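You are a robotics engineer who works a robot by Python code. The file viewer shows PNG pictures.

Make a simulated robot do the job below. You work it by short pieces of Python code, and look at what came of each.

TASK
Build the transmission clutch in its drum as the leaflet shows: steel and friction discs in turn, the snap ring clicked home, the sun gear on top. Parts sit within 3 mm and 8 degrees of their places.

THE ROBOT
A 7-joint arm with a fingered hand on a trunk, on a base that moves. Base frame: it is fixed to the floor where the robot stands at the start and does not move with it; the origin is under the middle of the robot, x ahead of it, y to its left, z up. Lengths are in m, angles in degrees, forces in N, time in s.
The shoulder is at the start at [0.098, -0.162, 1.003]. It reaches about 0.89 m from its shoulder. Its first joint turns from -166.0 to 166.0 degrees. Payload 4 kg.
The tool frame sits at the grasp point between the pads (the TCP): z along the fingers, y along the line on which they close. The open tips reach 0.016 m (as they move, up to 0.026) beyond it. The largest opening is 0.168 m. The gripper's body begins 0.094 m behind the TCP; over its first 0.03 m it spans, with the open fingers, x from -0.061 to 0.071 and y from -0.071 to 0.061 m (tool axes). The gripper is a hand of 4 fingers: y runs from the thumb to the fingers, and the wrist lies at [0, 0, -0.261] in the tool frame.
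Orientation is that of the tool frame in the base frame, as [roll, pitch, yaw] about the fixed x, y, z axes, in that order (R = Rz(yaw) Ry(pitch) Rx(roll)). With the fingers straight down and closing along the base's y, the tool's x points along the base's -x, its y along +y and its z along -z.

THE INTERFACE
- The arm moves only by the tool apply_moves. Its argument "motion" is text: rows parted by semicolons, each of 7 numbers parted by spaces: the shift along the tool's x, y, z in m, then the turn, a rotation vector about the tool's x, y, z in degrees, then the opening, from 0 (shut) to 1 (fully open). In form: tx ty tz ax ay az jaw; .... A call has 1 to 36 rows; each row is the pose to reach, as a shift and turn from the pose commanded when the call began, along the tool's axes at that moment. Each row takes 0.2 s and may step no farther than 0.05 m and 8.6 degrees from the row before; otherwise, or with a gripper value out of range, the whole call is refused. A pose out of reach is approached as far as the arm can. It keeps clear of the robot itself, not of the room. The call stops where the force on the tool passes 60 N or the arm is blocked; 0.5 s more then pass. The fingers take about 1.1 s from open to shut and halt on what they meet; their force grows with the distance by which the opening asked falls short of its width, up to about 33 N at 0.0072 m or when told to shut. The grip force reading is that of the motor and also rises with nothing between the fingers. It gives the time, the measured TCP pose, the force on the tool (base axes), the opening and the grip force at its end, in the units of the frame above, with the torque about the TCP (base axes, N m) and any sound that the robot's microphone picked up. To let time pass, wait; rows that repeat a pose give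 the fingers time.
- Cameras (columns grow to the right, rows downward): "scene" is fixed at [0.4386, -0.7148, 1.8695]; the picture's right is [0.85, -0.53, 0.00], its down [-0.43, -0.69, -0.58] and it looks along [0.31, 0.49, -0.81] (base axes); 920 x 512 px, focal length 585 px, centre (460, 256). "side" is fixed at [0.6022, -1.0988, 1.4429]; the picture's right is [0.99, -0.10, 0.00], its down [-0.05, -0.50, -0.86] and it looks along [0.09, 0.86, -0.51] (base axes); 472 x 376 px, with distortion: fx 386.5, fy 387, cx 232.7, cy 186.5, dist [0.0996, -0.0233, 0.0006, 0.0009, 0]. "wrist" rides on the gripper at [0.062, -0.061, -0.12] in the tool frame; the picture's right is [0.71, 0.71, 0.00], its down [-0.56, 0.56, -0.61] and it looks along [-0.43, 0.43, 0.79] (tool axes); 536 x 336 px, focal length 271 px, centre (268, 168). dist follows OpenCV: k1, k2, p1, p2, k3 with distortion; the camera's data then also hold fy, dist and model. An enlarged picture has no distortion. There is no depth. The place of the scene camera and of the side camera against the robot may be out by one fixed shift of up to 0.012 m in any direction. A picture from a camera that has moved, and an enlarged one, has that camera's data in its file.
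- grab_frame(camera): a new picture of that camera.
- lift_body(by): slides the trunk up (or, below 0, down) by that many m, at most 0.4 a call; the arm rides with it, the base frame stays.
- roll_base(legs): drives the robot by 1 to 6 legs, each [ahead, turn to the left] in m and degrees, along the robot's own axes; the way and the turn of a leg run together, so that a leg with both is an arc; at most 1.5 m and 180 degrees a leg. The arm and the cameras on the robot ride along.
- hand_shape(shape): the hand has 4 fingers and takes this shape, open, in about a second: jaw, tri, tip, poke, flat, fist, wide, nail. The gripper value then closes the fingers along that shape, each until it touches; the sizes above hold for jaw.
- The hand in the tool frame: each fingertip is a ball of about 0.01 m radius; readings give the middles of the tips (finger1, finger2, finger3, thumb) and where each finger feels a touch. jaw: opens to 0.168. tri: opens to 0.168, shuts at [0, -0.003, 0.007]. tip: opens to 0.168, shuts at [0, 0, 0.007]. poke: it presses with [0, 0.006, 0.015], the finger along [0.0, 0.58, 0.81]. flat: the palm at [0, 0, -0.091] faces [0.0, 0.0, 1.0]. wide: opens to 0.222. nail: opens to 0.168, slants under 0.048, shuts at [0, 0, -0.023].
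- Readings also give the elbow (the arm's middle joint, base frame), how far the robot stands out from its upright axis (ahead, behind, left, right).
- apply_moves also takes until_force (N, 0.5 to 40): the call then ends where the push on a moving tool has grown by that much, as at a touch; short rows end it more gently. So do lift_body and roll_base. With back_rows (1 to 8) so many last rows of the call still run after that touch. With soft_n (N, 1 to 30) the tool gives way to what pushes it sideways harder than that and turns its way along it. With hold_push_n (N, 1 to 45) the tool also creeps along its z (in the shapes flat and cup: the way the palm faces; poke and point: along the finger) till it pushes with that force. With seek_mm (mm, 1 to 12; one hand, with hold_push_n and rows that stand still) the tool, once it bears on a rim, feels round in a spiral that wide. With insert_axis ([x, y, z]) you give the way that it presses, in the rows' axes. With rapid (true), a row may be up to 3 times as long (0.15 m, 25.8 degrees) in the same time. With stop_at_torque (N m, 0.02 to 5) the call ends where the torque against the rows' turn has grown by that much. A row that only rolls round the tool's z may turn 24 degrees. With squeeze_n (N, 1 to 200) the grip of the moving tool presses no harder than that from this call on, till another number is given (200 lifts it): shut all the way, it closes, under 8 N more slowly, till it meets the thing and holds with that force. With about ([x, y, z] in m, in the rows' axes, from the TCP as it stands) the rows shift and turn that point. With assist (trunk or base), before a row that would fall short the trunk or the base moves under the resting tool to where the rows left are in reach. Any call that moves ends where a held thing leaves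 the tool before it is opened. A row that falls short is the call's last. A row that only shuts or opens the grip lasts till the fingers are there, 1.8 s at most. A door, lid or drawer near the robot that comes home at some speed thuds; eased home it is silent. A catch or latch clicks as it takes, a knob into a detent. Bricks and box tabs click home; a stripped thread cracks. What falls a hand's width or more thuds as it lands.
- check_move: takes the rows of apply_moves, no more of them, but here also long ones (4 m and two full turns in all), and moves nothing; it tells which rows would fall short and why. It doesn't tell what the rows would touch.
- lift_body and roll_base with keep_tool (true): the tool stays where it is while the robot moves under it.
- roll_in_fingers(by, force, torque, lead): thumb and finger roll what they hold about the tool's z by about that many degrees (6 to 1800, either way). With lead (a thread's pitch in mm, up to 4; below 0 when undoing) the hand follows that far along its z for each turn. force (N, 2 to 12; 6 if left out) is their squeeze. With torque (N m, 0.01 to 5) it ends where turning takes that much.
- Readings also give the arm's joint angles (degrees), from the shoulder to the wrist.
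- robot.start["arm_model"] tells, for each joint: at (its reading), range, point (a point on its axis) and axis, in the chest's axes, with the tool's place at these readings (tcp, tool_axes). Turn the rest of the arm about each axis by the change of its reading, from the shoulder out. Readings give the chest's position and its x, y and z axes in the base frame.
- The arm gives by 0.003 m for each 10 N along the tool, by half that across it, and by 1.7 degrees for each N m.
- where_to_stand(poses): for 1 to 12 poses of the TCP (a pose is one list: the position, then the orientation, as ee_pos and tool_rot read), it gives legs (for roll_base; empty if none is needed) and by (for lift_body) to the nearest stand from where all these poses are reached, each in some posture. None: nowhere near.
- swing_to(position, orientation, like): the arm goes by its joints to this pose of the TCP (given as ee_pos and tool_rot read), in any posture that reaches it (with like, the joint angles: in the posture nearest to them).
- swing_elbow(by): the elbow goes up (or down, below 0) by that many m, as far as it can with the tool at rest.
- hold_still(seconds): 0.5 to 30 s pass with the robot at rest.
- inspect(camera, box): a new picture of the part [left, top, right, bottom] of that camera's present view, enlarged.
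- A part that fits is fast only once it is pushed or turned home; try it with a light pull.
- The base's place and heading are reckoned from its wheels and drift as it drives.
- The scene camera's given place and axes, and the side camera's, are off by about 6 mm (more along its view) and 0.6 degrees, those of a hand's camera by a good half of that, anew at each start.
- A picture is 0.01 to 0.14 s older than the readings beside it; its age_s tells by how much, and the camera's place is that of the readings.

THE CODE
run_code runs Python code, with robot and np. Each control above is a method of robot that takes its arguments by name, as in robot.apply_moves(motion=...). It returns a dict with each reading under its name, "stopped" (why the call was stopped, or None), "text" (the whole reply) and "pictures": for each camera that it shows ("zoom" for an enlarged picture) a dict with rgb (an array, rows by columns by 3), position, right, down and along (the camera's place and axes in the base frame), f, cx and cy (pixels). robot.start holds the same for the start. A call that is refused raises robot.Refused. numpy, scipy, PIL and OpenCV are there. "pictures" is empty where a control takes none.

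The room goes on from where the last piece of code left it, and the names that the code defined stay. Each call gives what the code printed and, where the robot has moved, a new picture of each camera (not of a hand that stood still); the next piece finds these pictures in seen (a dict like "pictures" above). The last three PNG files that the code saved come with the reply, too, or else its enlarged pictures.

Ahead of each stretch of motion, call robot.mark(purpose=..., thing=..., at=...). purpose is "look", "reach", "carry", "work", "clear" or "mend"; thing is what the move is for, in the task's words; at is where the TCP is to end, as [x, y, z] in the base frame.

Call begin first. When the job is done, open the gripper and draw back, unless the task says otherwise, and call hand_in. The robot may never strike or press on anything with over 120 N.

Request:
begin()

```text
The code runs in /workdir/runs/start0.
clock: 0.0
ee_pos: [0.3208, -0.2619, 1.1222]
tool_rot: [180.0, 0.1, -180.0]
wrist_force: [0.5, 0.3, -0.1]
ft_torque: [0.03, -0.01, 0.0]
gripper_width: 0.1681
grip_force: 0.1
shape: jaw
fingertips: [[0.0931, -0.0005, 0.0073], [-0.0005, 0.0929, 0.0073], [-0.0928, -0.0002, 0.0075], [-0.0005, -0.0934, 0.0072]]
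joint angles: [76.9, -37.7, -10.9, 100.9, -58.7, 90.0, -70.5]
elbow: [0.0861, -0.1515, 1.3469]
trunk travel left (down, up): [-0.567, 0.023]
robot x, y, heading: [0.0008, 0.0011, -0.1]
stands out: [0.426, 0.255, 0.267, 0.366]
chest position: [0.0005, -0.0004, 1.0828]
chest axes: [[1.0, 0.0, 0.0], [0.0, 1.0, 0.0001], [0.0, -0.0001, 1.0]]
at 0 s; pictures: scene, wrist, side
```

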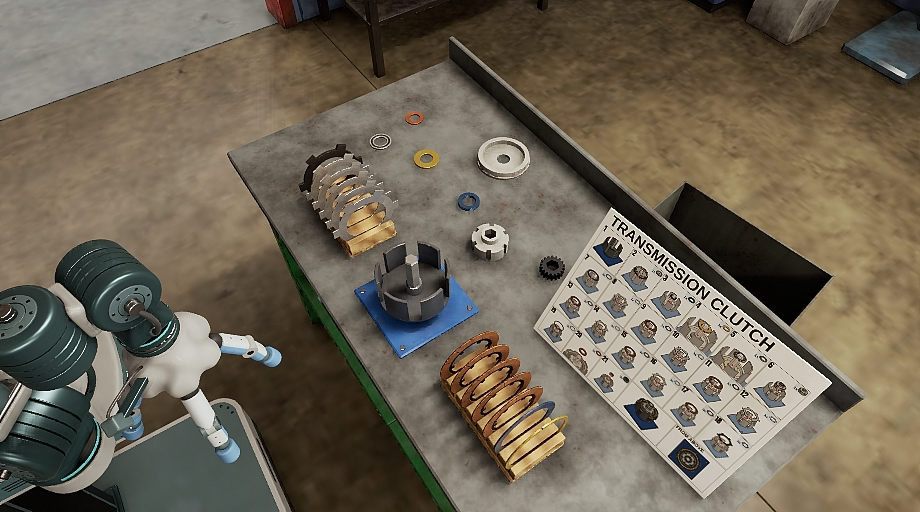

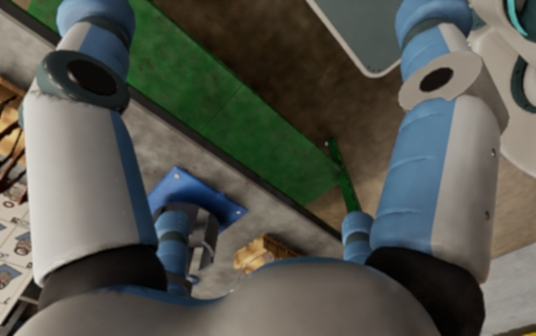

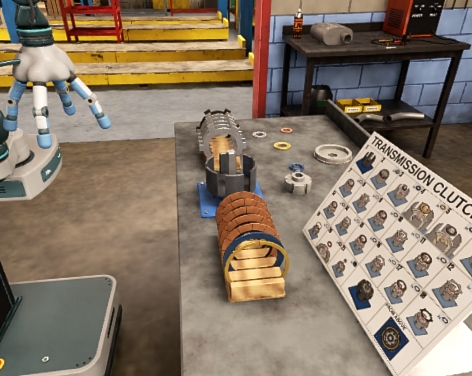

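```python
from PIL import Image
import cv2, json
print(robot.start.keys())
print(robot.start.get('arm_model'))
def Z(cam,box,name=None):
    r=robot.inspect(camera=cam,box=box)
    p=r['pictures']['zoom']
    if name: Image.fromarray(p['rgb']).save(name)
    return p
p=Z('scene',[525,200,840,505],'a.png'); print({k:(v if k!='rgb' else v.shape) for k,v in p.items()})
p=Z('side',[295,125,472,376],'b.png'); print({k:(v if k!='rgb' else v.shape) for k,v in p.items()})
```

```text
dict_keys(['stopped', 'text', 'clock', 'ee_pos', 'tool_rot', 'wrist_force', 'ft_torque', 'gripper_width', 'grip_force', 'shape', 'fingertips', 'joint angles', 'elbow', 'trunk travel left (down, up)', 'robot x, y, heading', 'stands out', 'chest position', 'chest axes', 'pictures', 'arm_model'])
{'at': [76.9, -37.69, -10.92, 100.93, -58.7, 89.99, -70.51], 'range': [[-164.0, 164.0], [-135.0, 135.0], [-84.0, 118.0], [2.0, 147.0], [-84.0, 84.0], [-115.0, 115.0], [-172.0, 172.0]], 'point': [[0.06, 0.0001, -0.1597], [0.0977, -0.1616, -0.0797], [0.0977, -0.1616, 0.0001], [0.0865, -0.1525, 0.2644], [0.2504, -0.2862, 0.3003], [0.321, -0.2612, 0.3003], [0.321, -0.2612, 0.2303]], 'axis': [[0.0, -0.0001, -1.0], [0.0, -0.0001, -1.0], [0.6322, 0.7748, -0.0001], [0.6322, 0.7748, -0.0001], [-0.0001, 0.0, -1.0], [-0.3336, 0.9427, 0.0], [0.0, 0.0001, -1.0]], 'slides': [False, False, False, False, False, False, False], 'tcp': [0.321, -0.2612, 0.0395], 'tool_axes': [[-1.0, 0.0, 0.0], [0.0, 1.0, 0.0001], [0.0, 0.0001, -1.0]]}
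{'position': array([ 0.4386, -0.7148,  1.8695]), 'right': array([ 0.8451, -0.5345,  0.    ]), 'down': array([-0.4344, -0.6869, -0.5826]), 'along': array([ 0.3114,  0.4924, -0.8127]), 'f': 981.4, 'cx': 147.8, 'cy': 94.0, 'age_s': 0.068, 'rgb': (512, 920, 3)}
{'position': array([ 0.6022, -1.0988,  1.4429]), 'right': array([ 0.9948, -0.1014,  0.    ]), 'down': array([-0.0515, -0.5049, -0.8617]), 'along': array([ 0.0874,  0.8572, -0.5075]), 'f': 591.8, 'cx': 113.5, 'cy': 93.5, 'age_s': 0.082, 'rgb': (376, 472, 3)}
at 0 s; pictures: a.png, b.png
```

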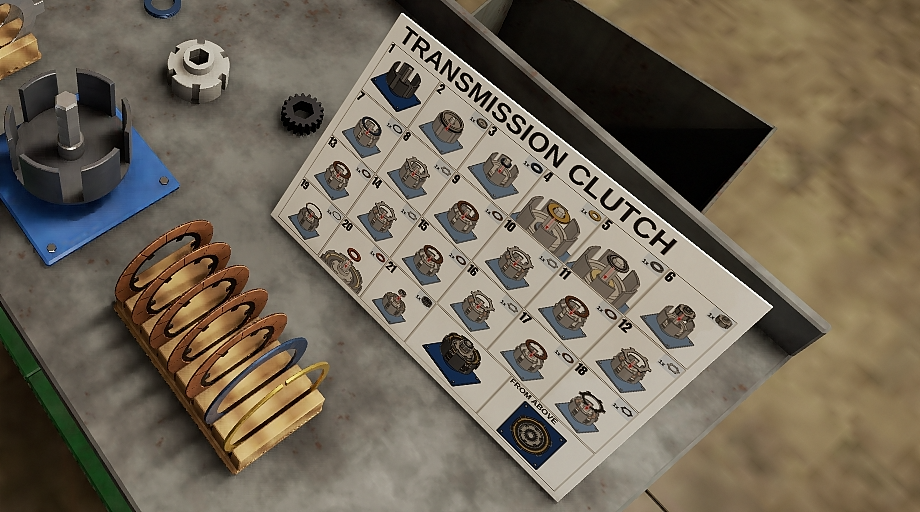

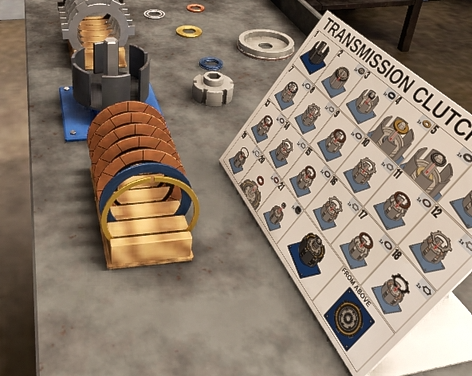

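```python
S0=robot.start['pictures']['scene']
def mosaic(cam,x0,y0,x1,y1,W=920,H=512,k=6):
    base=robot.start['pictures'][cam]
    w=W/k;h=H/k
    out=np.zeros((int((y1-y0)*k),int((x1-x0)*k),3),np.uint8)
    y=y0
    while y<y1:
        x=x0
        while x<x1:
            xx=min(x,W-w-1); yy=min(y,H-h-1)
            p=robot.inspect(camera=cam,box=[xx,yy,xx+w,yy+h])['pictures']['zoom']
            s=p['f']/base['f']
            # zoom px -> base px: u=(U-cx)/s+cx0
            a=k/s
            M=np.array([[a,0,(base['cx']-p['cx']/s-x0)*k],[0,a,(base['cy']-p['cy']/s-y0)*k]])
            im=cv2.warpAffine(p['rgb'],M,(out.shape[1],out.shape[0]),flags=cv2.INTER_CUBIC)
            m=cv2.warpAffine(np.ones(p['rgb'].shape[:2],np.uint8),M,(out.shape[1],out.shape[0]),flags=cv2.INTER_NEAREST)
            m=cv2.erode(m,np.ones((5,5),np.uint8))>0
            out[m]=im[m]
            x+=w-4
        y+=h-4
    return out
mo=mosaic('scene',525,200,840,505)
src=(np.array([[611,207],[831,383],[703,497],[534,329]])-[525,200])*6
Wd,Hd=2400,1800
Hm=cv2.getPerspectiveTransform(src.astype(np.float32),np.float32([[0,0],[Wd,0],[Wd,Hd],[0,Hd]]))
leaf=cv2.warpPerspective(mo,Hm,(Wd,Hd),flags=cv2.INTER_CUBIC)
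Image.fromarray(leaf).resize((1600,1200)).save('leaf.png')
Image.fromarray(leaf[180:1000,:1230]).save('a.png')
Image.fromarray(leaf[180:1000,1170:]).save('b.png')
```

```text
at 0 s; pictures: leaf.png, a.png, b.png
```

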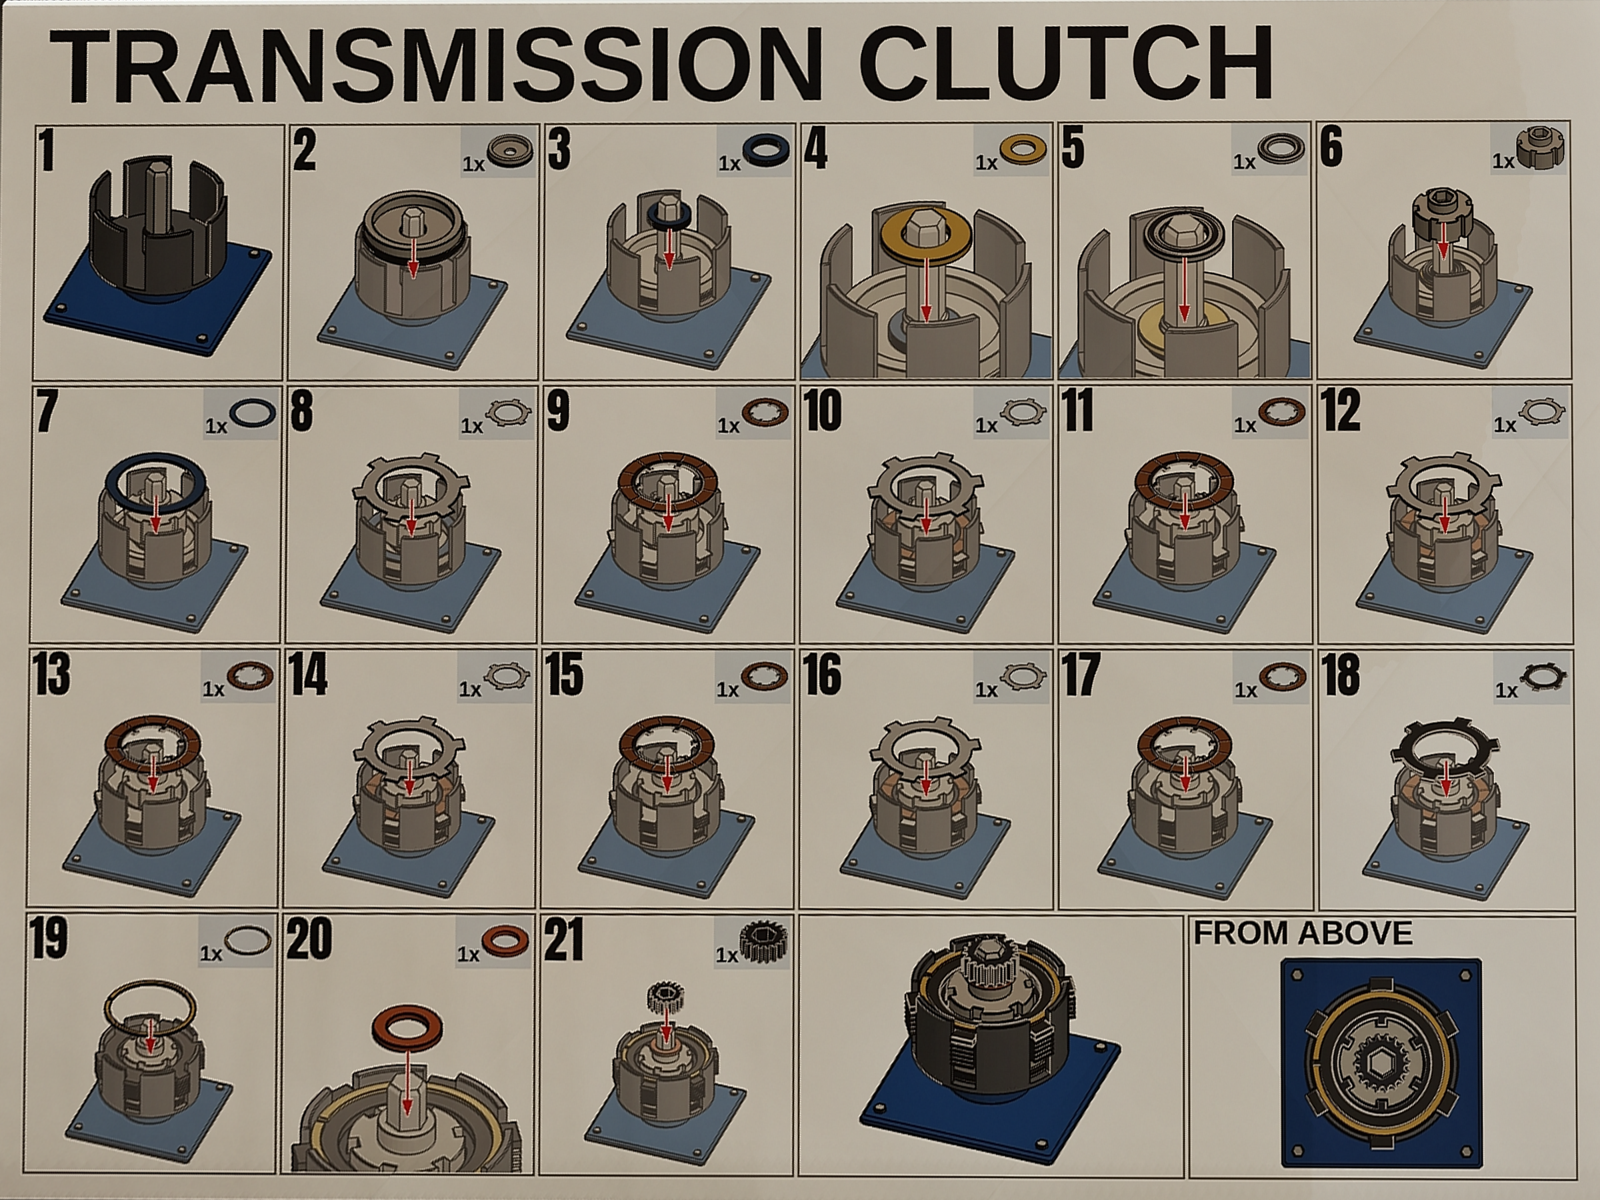

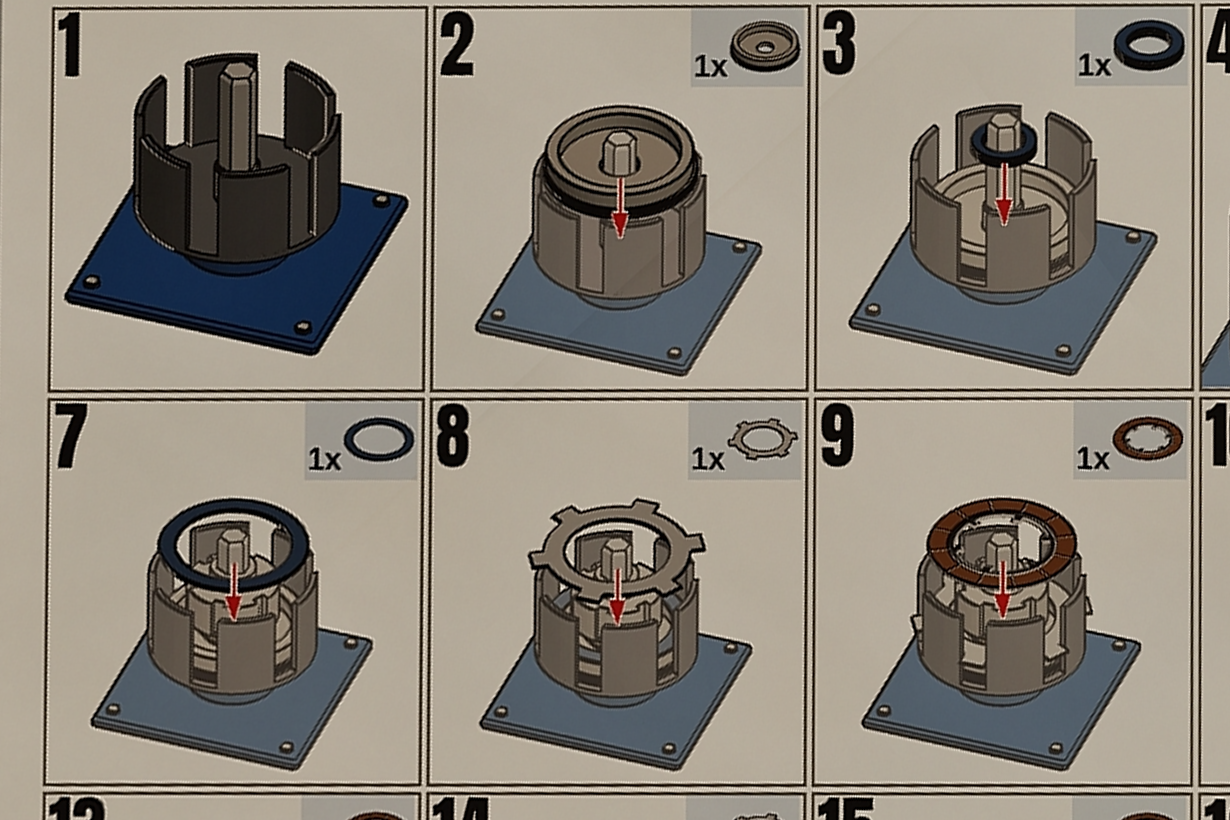

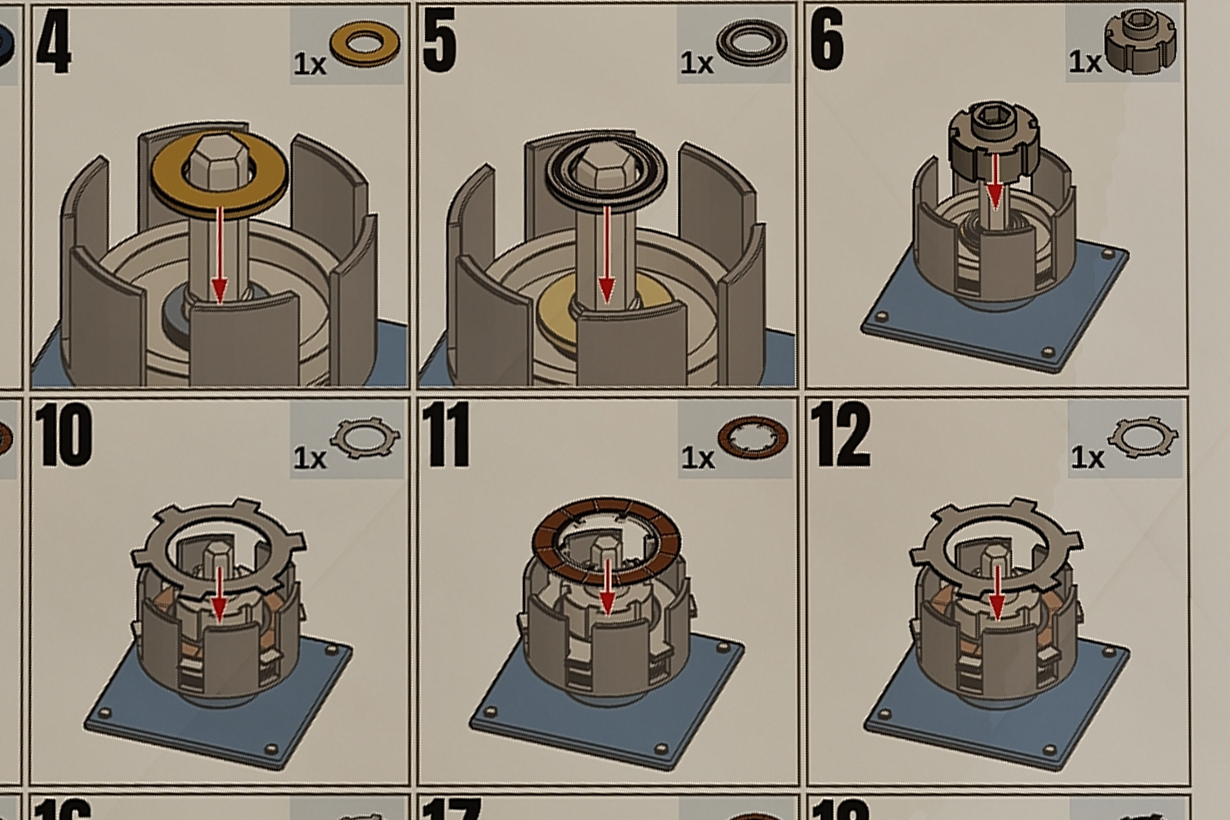

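```python
Image.fromarray(leaf[1350:1780,0:1200]).resize((1800,645),Image.LANCZOS).save('a.png')
Image.fromarray(leaf[1350:1780,1200:]).resize((1800,645),Image.LANCZOS).save('b.png')
m2=mosaic('scene',285,100,580,370)
Image.fromarray(m2).save('c.png')
```

```text
at 0 s; pictures: a.png, b.png, c.png
```

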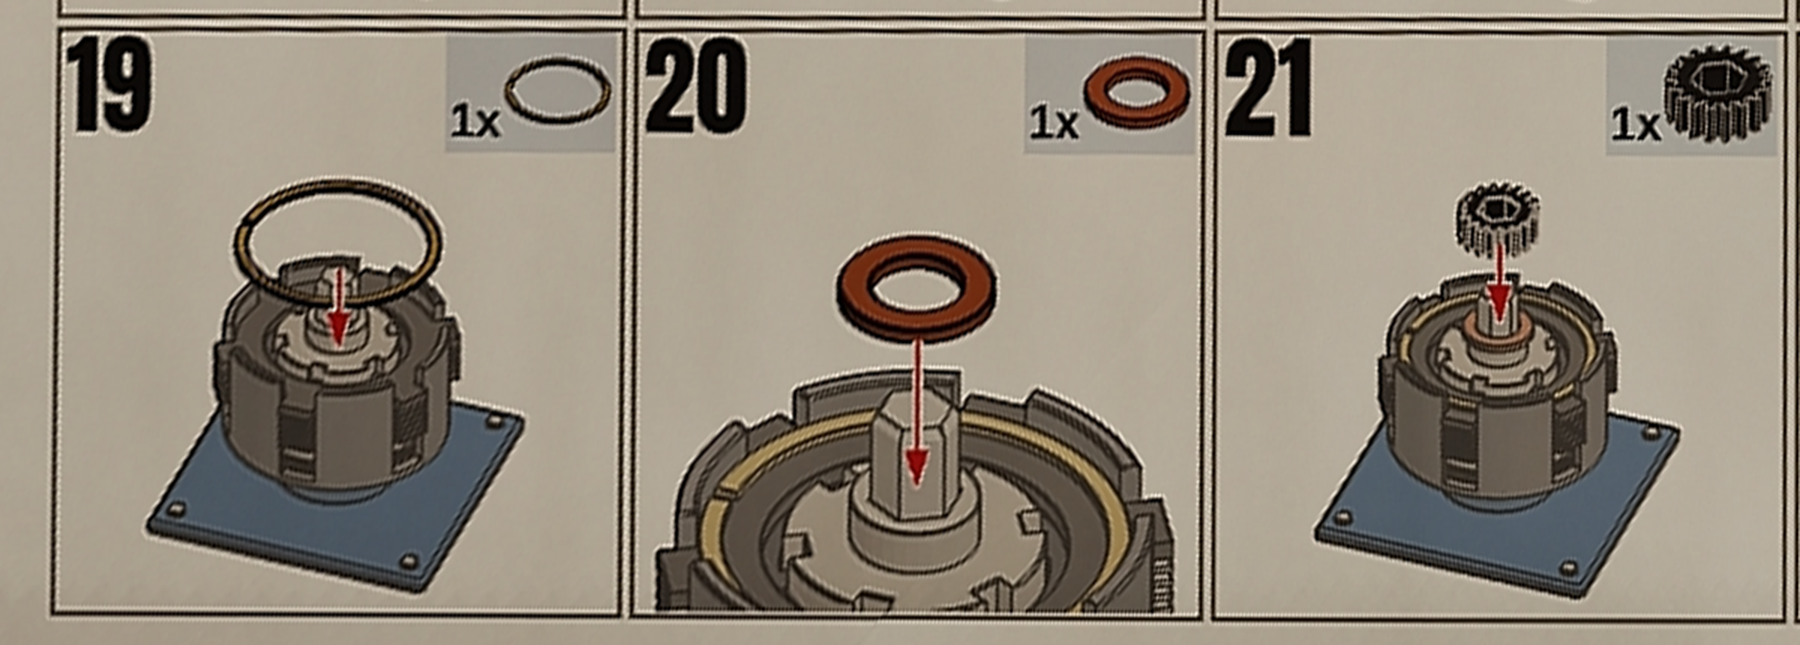

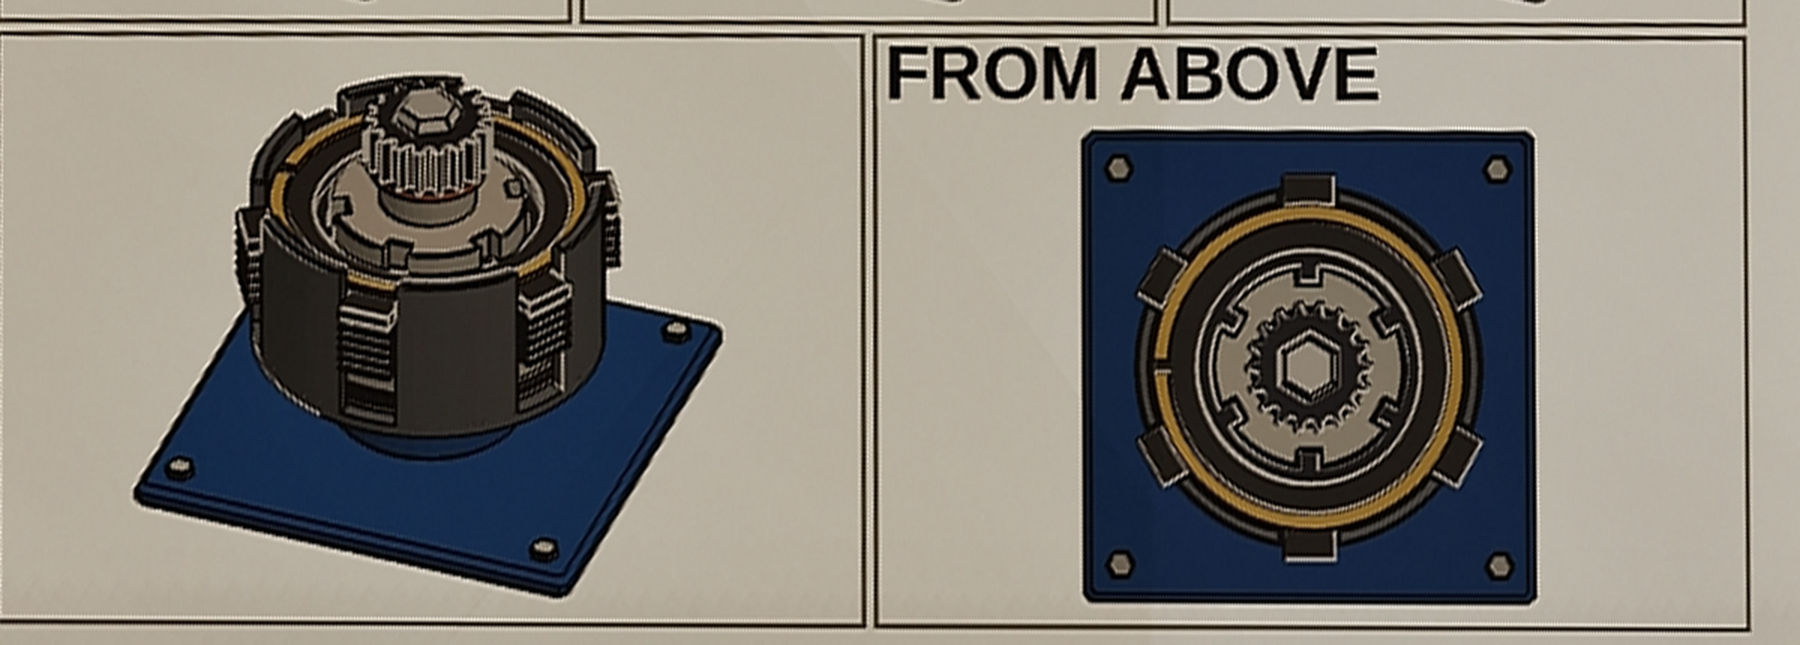

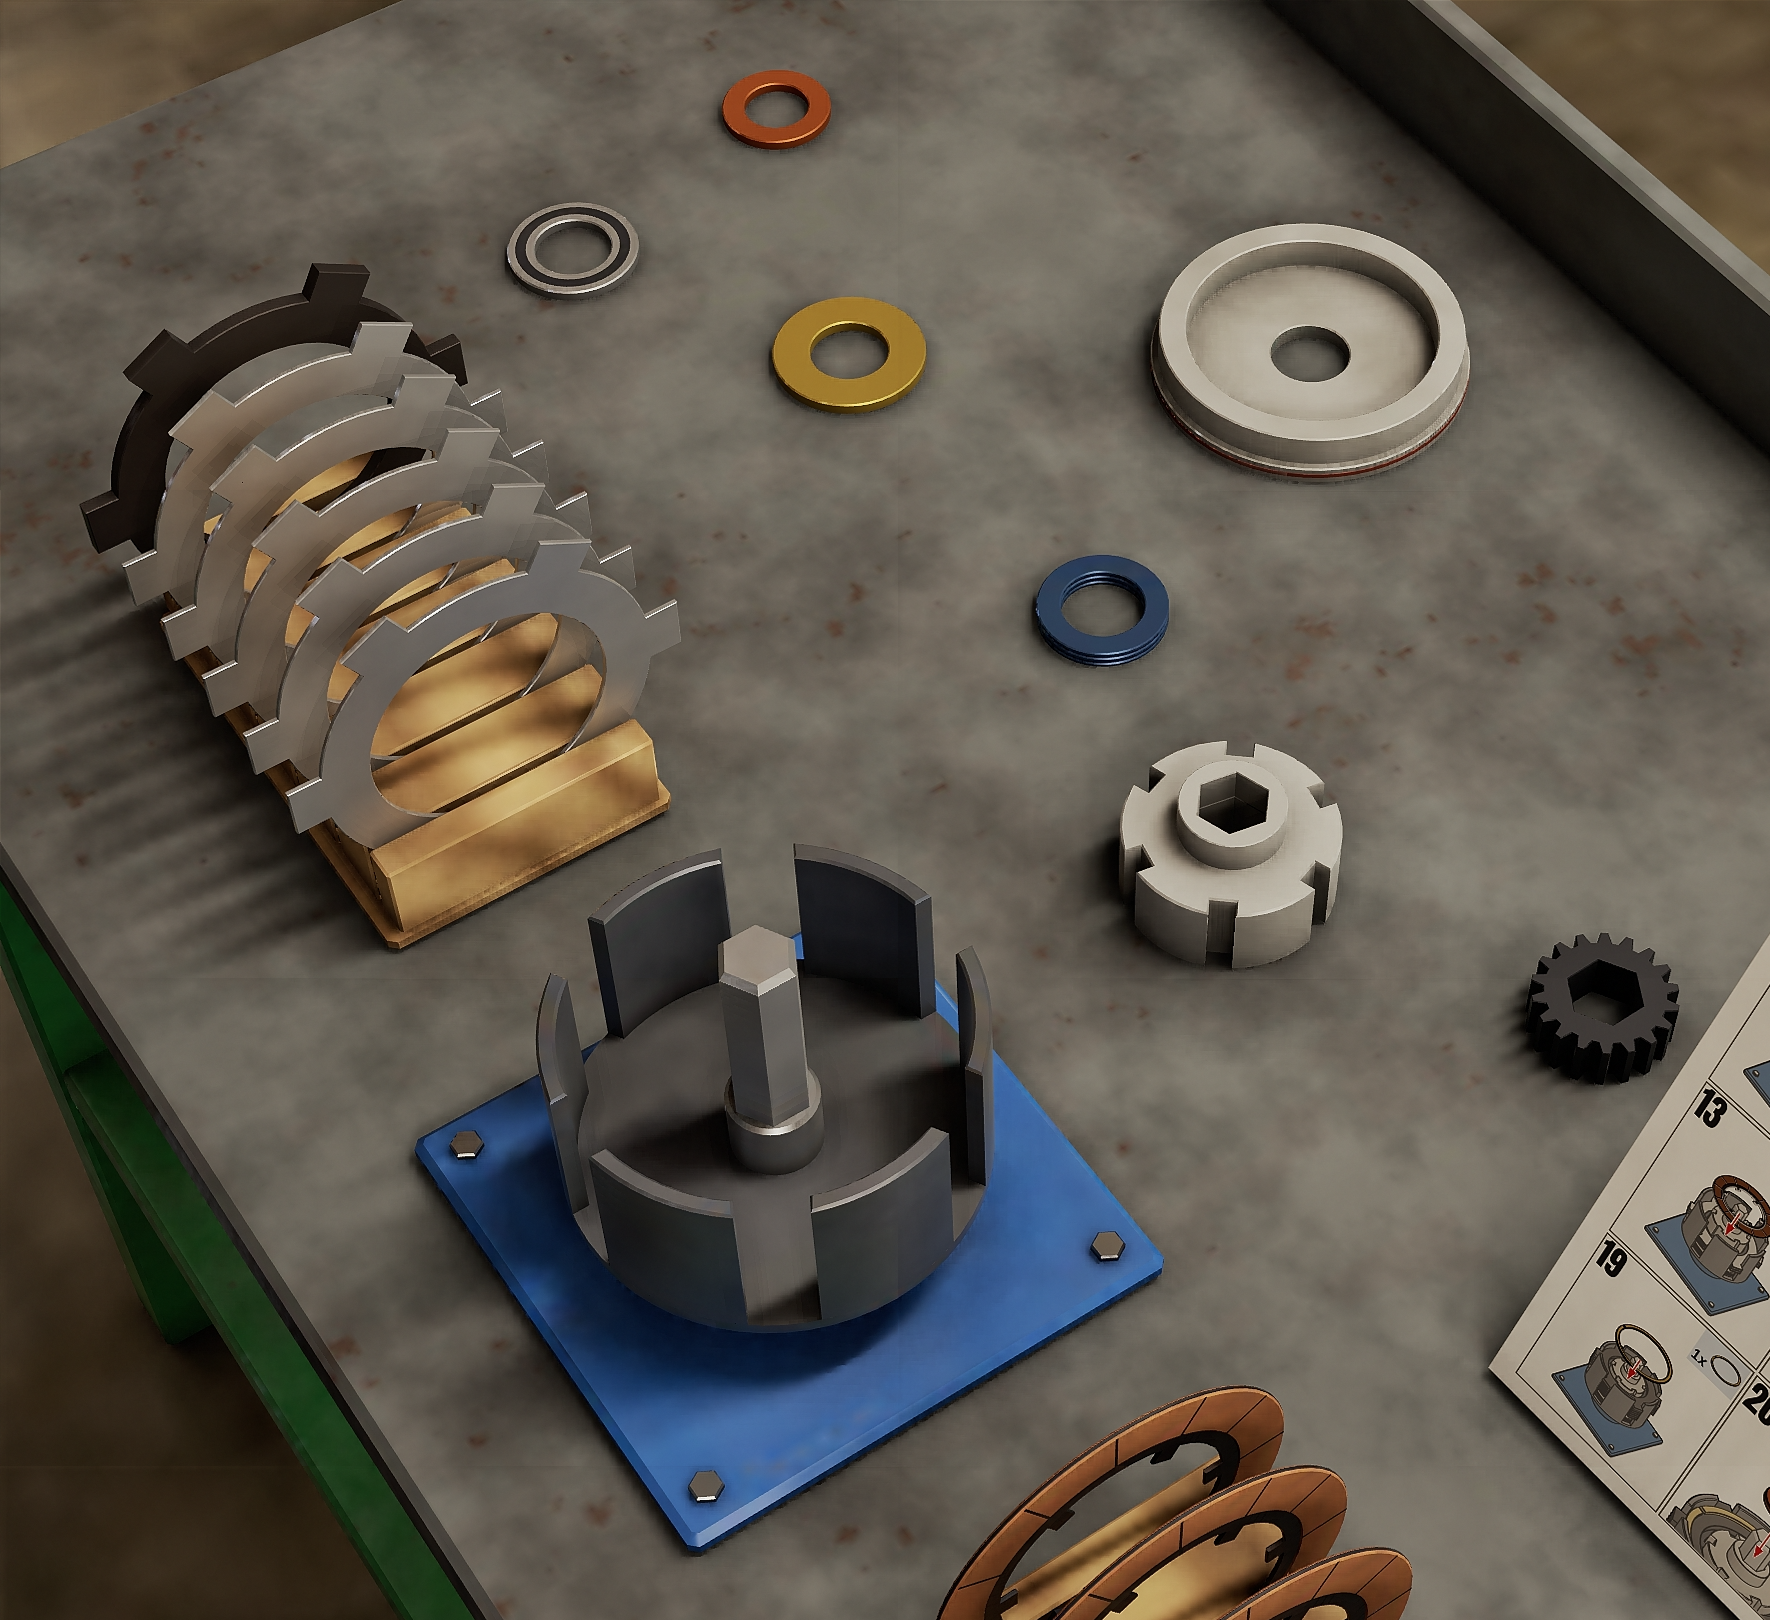

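```python
m3=mosaic('scene',425,320,590,495)
Image.fromarray(m3).save('a.png')
ms=mosaic('side',180,100,365,315,W=472,H=376)
Image.fromarray(ms).save('b.png')
mh=mosaic('side',0,0,130,165,W=472,H=376)
Image.fromarray(mh).save('c.png')
print({k:(v if k!='rgb' else v.shape) for k,v in robot.start['pictures']['side'].items()})
print({k:(v if k!='rgb' else v.shape) for k,v in robot.start['pictures']['wrist'].items()})
print({k:(v if k!='rgb' else v.shape) for k,v in robot.start['pictures']['scene'].items()})
```

```text
{'position': array([ 0.6022, -1.0988,  1.4429]), 'right': array([ 0.9948, -0.1014,  0.    ]), 'down': array([-0.0515, -0.5049, -0.8617]), 'along': array([ 0.0874,  0.8572, -0.5075]), 'f': 386.5, 'cx': 232.7, 'cy': 186.5, 'fy': 387.0, 'dist': array([ 0.0996, -0.0233,  0.0006,  0.0009,  0.    ]), 'model': 'radial', 'age_s': 0.082, 'rgb': (376, 472, 3)}
{'position': array([ 0.259 , -0.3235,  1.2424]), 'right': array([-7.072e-01,  7.070e-01,  3.000e-04]), 'down': array([0.5584, 0.5581, 0.6138]), 'along': array([ 0.4337,  0.4342, -0.7895]), 'f': 271.3, 'cx': 268.0, 'cy': 168.0, 'age_s': 0.022, 'rgb': (336, 536, 3)}
{'position': array([ 0.4386, -0.7148,  1.8695]), 'right': array([ 0.8451, -0.5345,  0.    ]), 'down': array([-0.4344, -0.6869, -0.5826]), 'along': array([ 0.3114,  0.4924, -0.8127]), 'f': 584.6, 'cx': 460.0, 'cy': 256.0, 'age_s': 0.068, 'rgb': (512, 920, 3)}
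at 0 s; pictures: a.png, b.png, c.png
```

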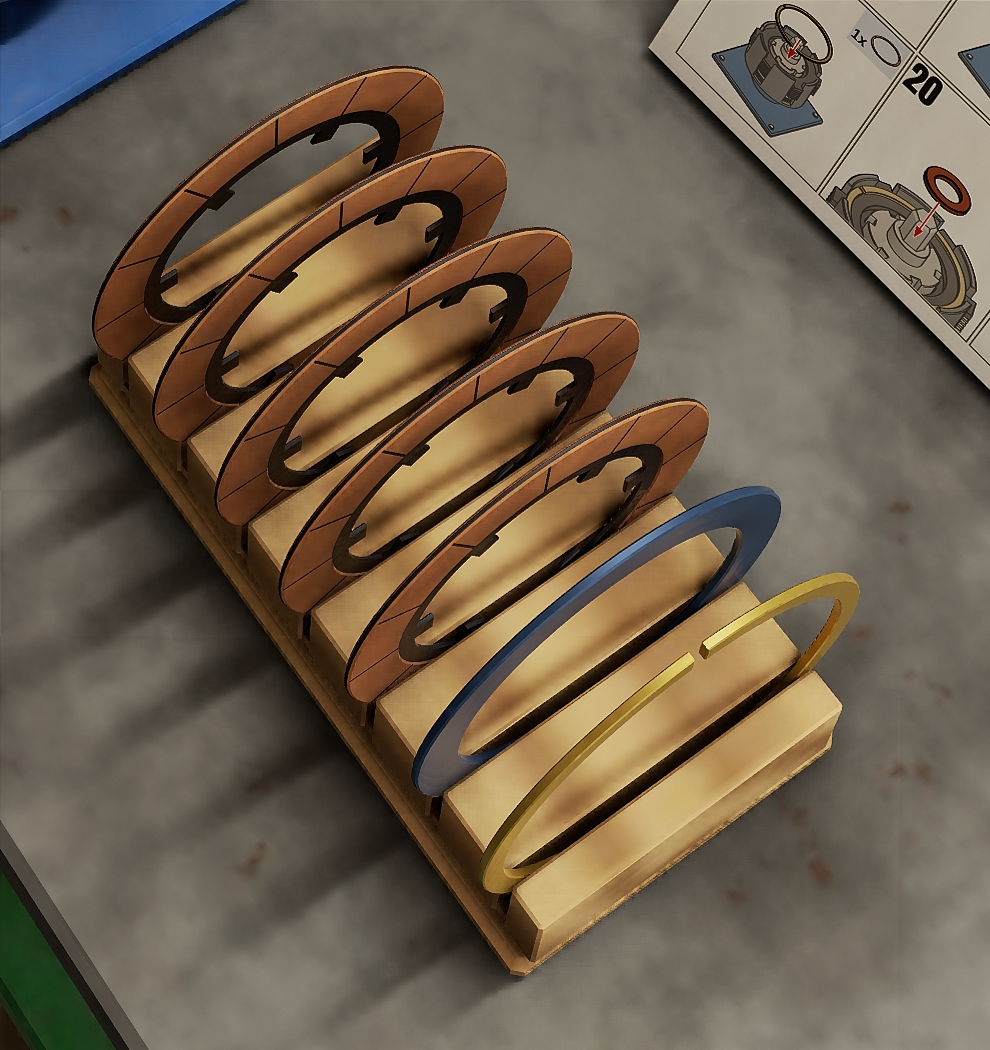

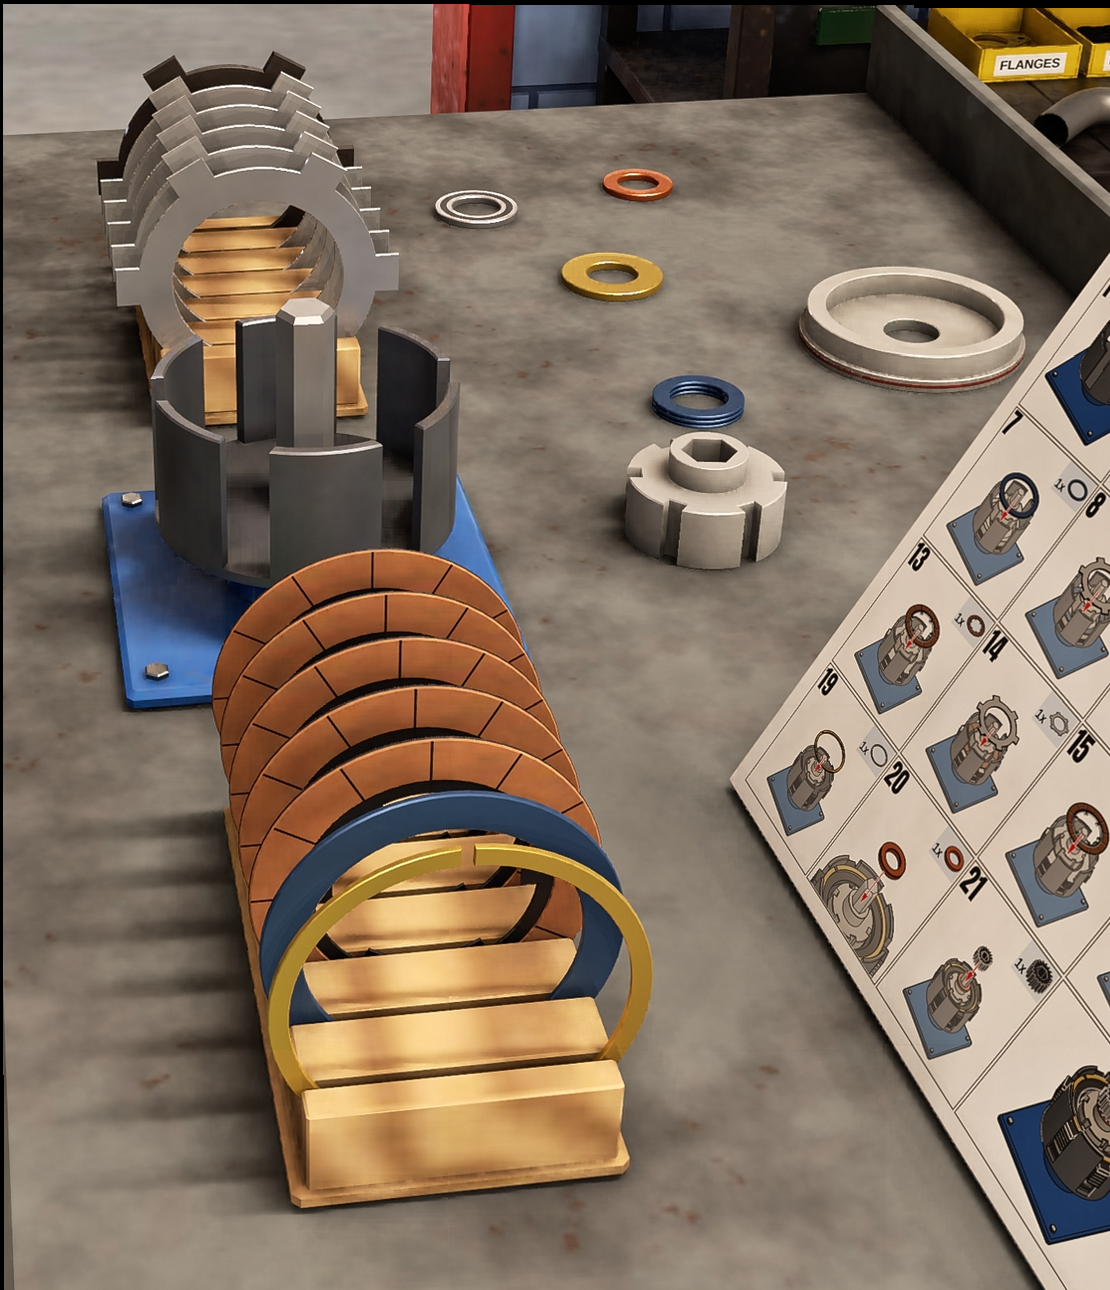

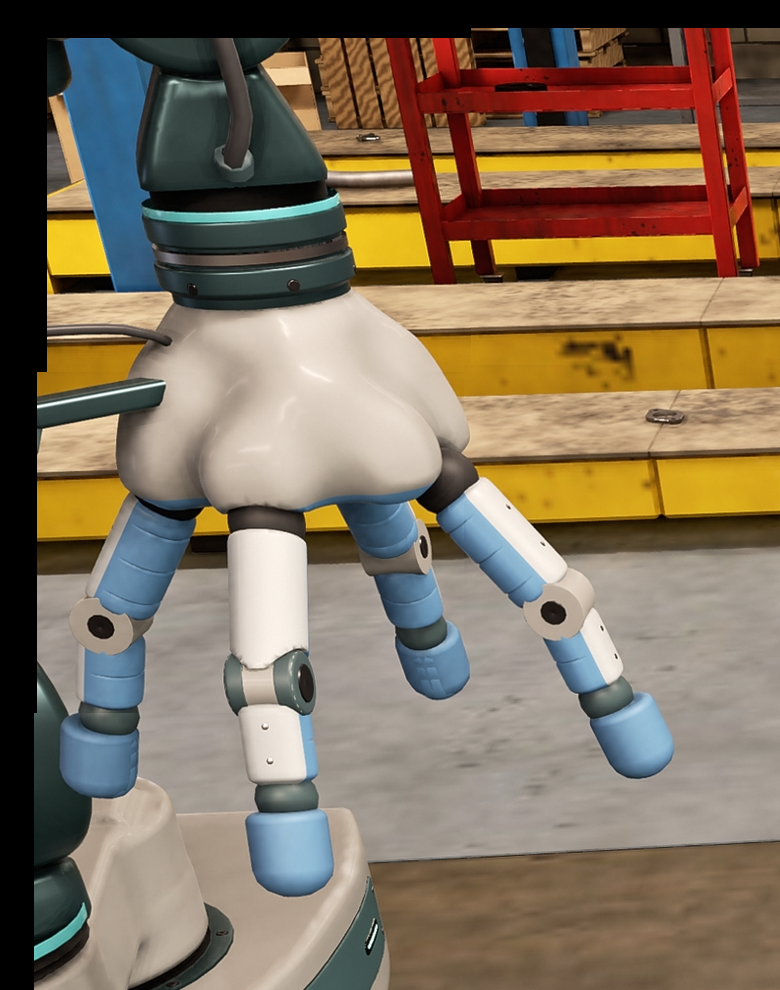

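```python
np.set_printoptions(precision=4,suppress=True,linewidth=160)
from scipy.spatial.transform import Rotation as Rot
from scipy.optimize import least_squares
def camof(p,f=None,cx=None,cy=None):
    R=np.array([p['right'],p['down'],p['along']]).T
    u,s,vt=np.linalg.svd(R); R=u@vt
    return dict(pos=np.array(p['position'],float),R=R,f=f or p['f'],cx=p['cx'] if cx is None else cx,cy=p['cy'] if cy is None else cy)
def mcam(cam,x0,y0,k=6):
    b=robot.start['pictures'][cam]
    return camof(b,b['f']*k,(b['cx']-x0)*k,(b['cy']-y0)*k)
def ray(c,uv):
    d=c['R']@np.array([(uv[0]-c['cx'])/c['f'],(uv[1]-c['cy'])/c['f'],1]); return d/np.linalg.norm(d)
def proj(c,P):
    q=(np.atleast_2d(P)-c['pos'])@c['R']
    return np.c_[c['cx']+c['f']*q[:,0]/q[:,2],c['cy']+c['f']*q[:,1]/q[:,2]]
def tri(*obs):
    A=np.zeros((3,3));b=np.zeros(3)
    for c,uv in obs:
        d=ray(c,uv);M=np.eye(3)-np.outer(d,d);A+=M;b+=M@c['pos']
    P=np.linalg.solve(A,b)
    e=[np.linalg.norm(np.cross(P-c['pos'],ray(c,uv))) for c,uv in obs]
    return P,np.array(e)
def onz(c,uv,z):
    d=ray(c,uv); return c['pos']+d*(z-c['pos'][2])/d[2]
C2=mcam('scene',285,100);C3=mcam('scene',425,320);CS=mcam('side',180,100);CH=mcam('side',0,0)
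F={'hex':((757,955),(305,310)),'b1':((466,1143),(131,498)),'b2':((706,1485),(156,670)),'red':((777,106),(637,182)),'bear':((573,248),(476,206)),'yel':((849,351),(612,273)),'blue':((1102,603),(698,394)),'pist':((1312,331),(915,303)),'hub':((1233,802),(709,450)),'leaf':((1490,1367),(731,781))}
for k,(a,b) in F.items(): print(k,*tri((C2,a),(CS,b)))
print(tri((C3,(697,655)),(CS,(468,850))))
mh2=mosaic('scene',100,300,300,480); Image.fromarray(mh2).save('a.png')
```

```text
hex [ 0.6959 -0.1373  0.9856] [0.0009 0.0009]
b1 [ 0.6129 -0.0628  0.848 ] [0.0007 0.0007]
b2 [ 0.6192 -0.2208  0.848 ] [0.0008 0.0008]
red [0.9697 0.3478 0.8397] [0.0005 0.0005]
bear [0.8535 0.3165 0.8401] [0.0003 0.0003]
yel [0.9209 0.2025 0.8399] [0.0003 0.0003]
blue [0.9329 0.0298 0.8434] [0.0004 0.0004]
pist [1.0748 0.0923 0.863 ] [0.0009 0.0009]
hub [ 0.9032 -0.1012  0.881 ] [0.0007 0.0007]
leaf [ 0.8621 -0.3175  0.8389] [0.0007 0.0007]
(array([ 0.7107, -0.5198,  0.9742]), array([0.0006, 0.0006]))
at 0 s; pictures: a.png
```

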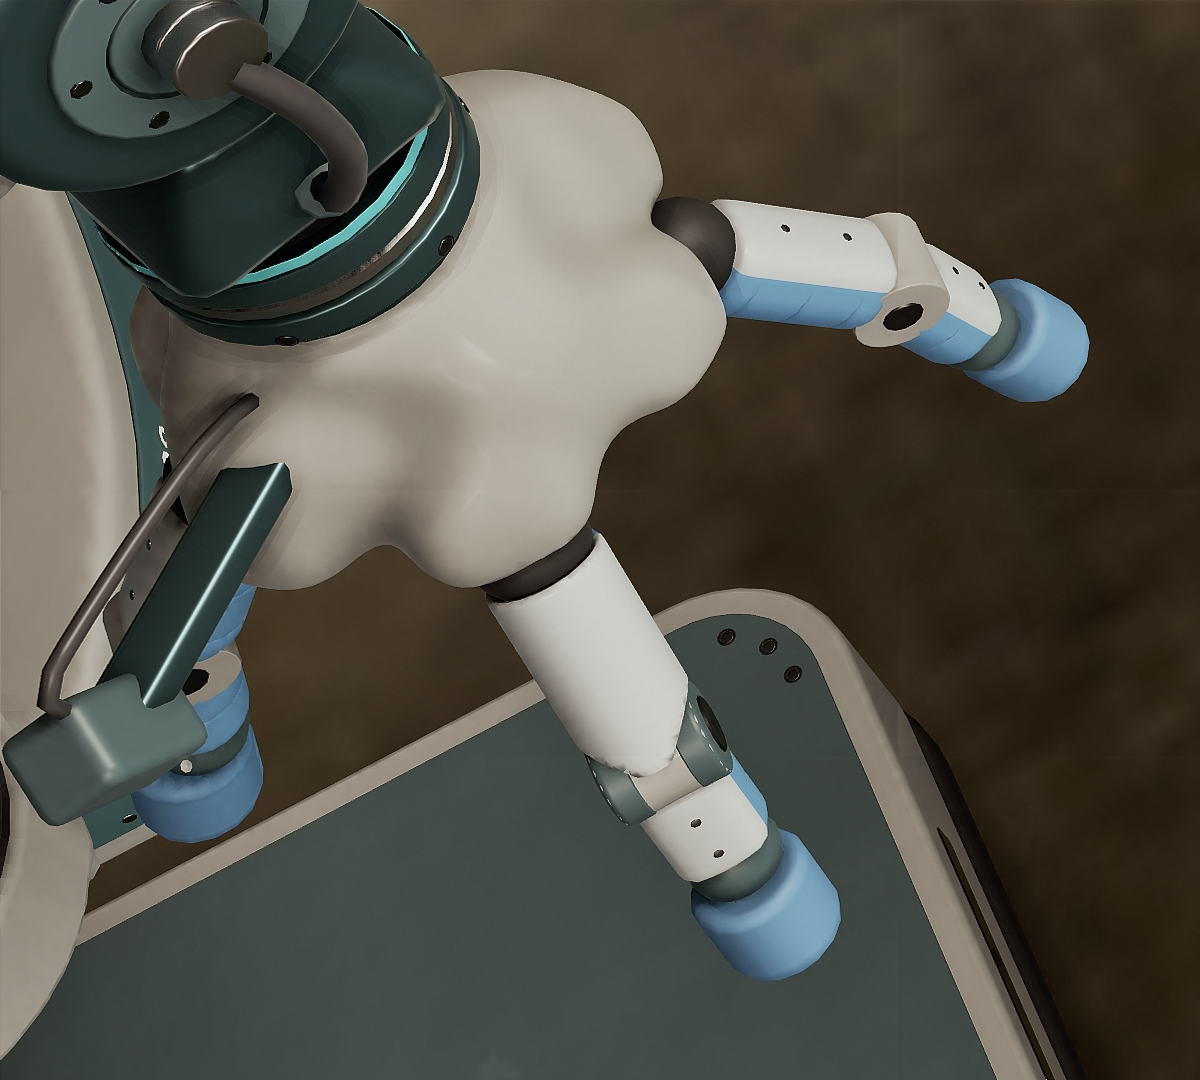

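```python
CH2=mcam('scene',100,300)
for a,b in [((770,920),(290,858)),((1030,345),(636,740)),((198,785),(99,765))]:
    print(tri((CH2,a),(CH,b)))
def Rof(r): return Rot.from_euler('xyz',r['tool_rot'],degrees=True).as_matrix()
r=robot.start
tips=np.array(r['ee_pos'])+np.array(r['fingertips'])@Rof(r).T
print(tips); print(proj(CH2,tips)); print(proj(CH,tips))
def topview(img,c,ctr,z,half=0.1,res=0.0002):
    n=int(2*half/res)
    # picture: up = +x, left = +y
    j,i=np.meshgrid(np.arange(n),np.arange(n))
    X=ctr[0]+half-(i+.5)*res;Y=ctr[1]+half-(j+.5)*res
    uv=proj(c,np.c_[X.ravel(),Y.ravel(),np.full(n*n,z)])-0.5
    return cv2.remap(img,uv[:,0].reshape(n,n).astype(np.float32),uv[:,1].reshape(n,n).astype(np.float32),cv2.INTER_CUBIC)
def grid(im,half,res,step=0.01):
    im=im.copy();n=im.shape[0]
    for k in np.arange(-int(half/step),int(half/step)+1):
        p=int(round(n/2+k*step/res))
        col=(255,0,0) if k==0 else (0,255,0)
        ov=im.copy();cv2.line(ov,(p,0),(p,n),col,1);cv2.line(ov,(0,p),(n,p),col,1)
        im=cv2.addWeighted(ov,.4,im,.6,0)
    return im
# drum wall top corners
for a,b in [((720,851),(237,322)),((795,846),(378,328)),((929,898),(450,361)),((733,1213),(225,444)),((812,1205),(271,453)),((947,1135),(382,447))]:
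    print('wall',*tri((C2,a),(CS,b)))
```

```text
(array([ 0.3139, -0.3699,  1.1321]), array([0.0005, 0.0005]))
(array([ 0.4084, -0.2756,  1.1329]), array([0.001, 0.001]))
(array([ 0.2202, -0.2766,  1.1311]), array([0.0006, 0.0006]))
[[ 0.2277 -0.2624  1.1147]
 [ 0.3213 -0.169   1.1149]
 [ 0.4136 -0.2621  1.1149]
 [ 0.3213 -0.3553  1.115 ]]
[[ 247.8365  740.2339]
 [ 538.5303  215.9234]
 [1046.0959  326.898 ]
 [ 804.4242  869.6582]]
[[149.501  791.2565]
 [473.14   693.3157]
 [667.594  771.1864]
 [340.1315 885.72  ]]
wall [ 0.6879 -0.0926  0.9689] [0.0233 0.0233]
wall [ 0.7382 -0.0813  0.9479] [0.002 0.002]
wall [ 0.7659 -0.1231  0.9486] [0.0004 0.0004]
wall [ 0.6539 -0.1926  0.9477] [0.0002 0.0002]
wall [ 0.6745 -0.2038  0.9485] [0.0012 0.0012]
wall [ 0.7232 -0.2042  0.9488] [0.0005 0.0005]
at 0 s; pictures: none, as the robot has not moved
```

```python
ims=[]
for k,ctr,z in [('red',(0.9697,0.3478),0.8397),('bear',(0.8535,0.3165),0.8401),('yel',(0.9209,0.2025),0.8399),('blue',(0.9329,0.0298),0.8434)]:
    ims.append(grid(topview(m2,C2,ctr,z,0.04,0.0002),0.04,0.0002))
g=onz(C2,(1605,992),0.857);print(g)
ims2=[grid(topview(m2,C2,(0.9032,-0.1012),0.881,0.04,0.0002),0.04,0.0002),grid(topview(m2,C2,(0.9032,-0.1012),0.869,0.04,0.0002),0.04,0.0002),grid(topview(m2,C2,g,0.857,0.04,0.0002),0.04,0.0002),grid(topview(m2,C2,(0.6959,-0.1373),0.9856,0.04,0.0002),0.04,0.0002)]
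Image.fromarray(np.vstack([np.hstack(ims),np.hstack(ims2)])).save('a.png')
Image.fromarray(np.hstack([grid(topview(m2,C2,(1.0748,0.0923),0.863,0.08,0.0002),0.08,0.0002),grid(topview(m2,C2,(0.6959,-0.1373),0.9485,0.08,0.0002),0.08,0.0002)])).save('b.png')
```

```text
[ 0.9783 -0.226   0.857 ]
at 0 s; pictures: a.png, b.png
```

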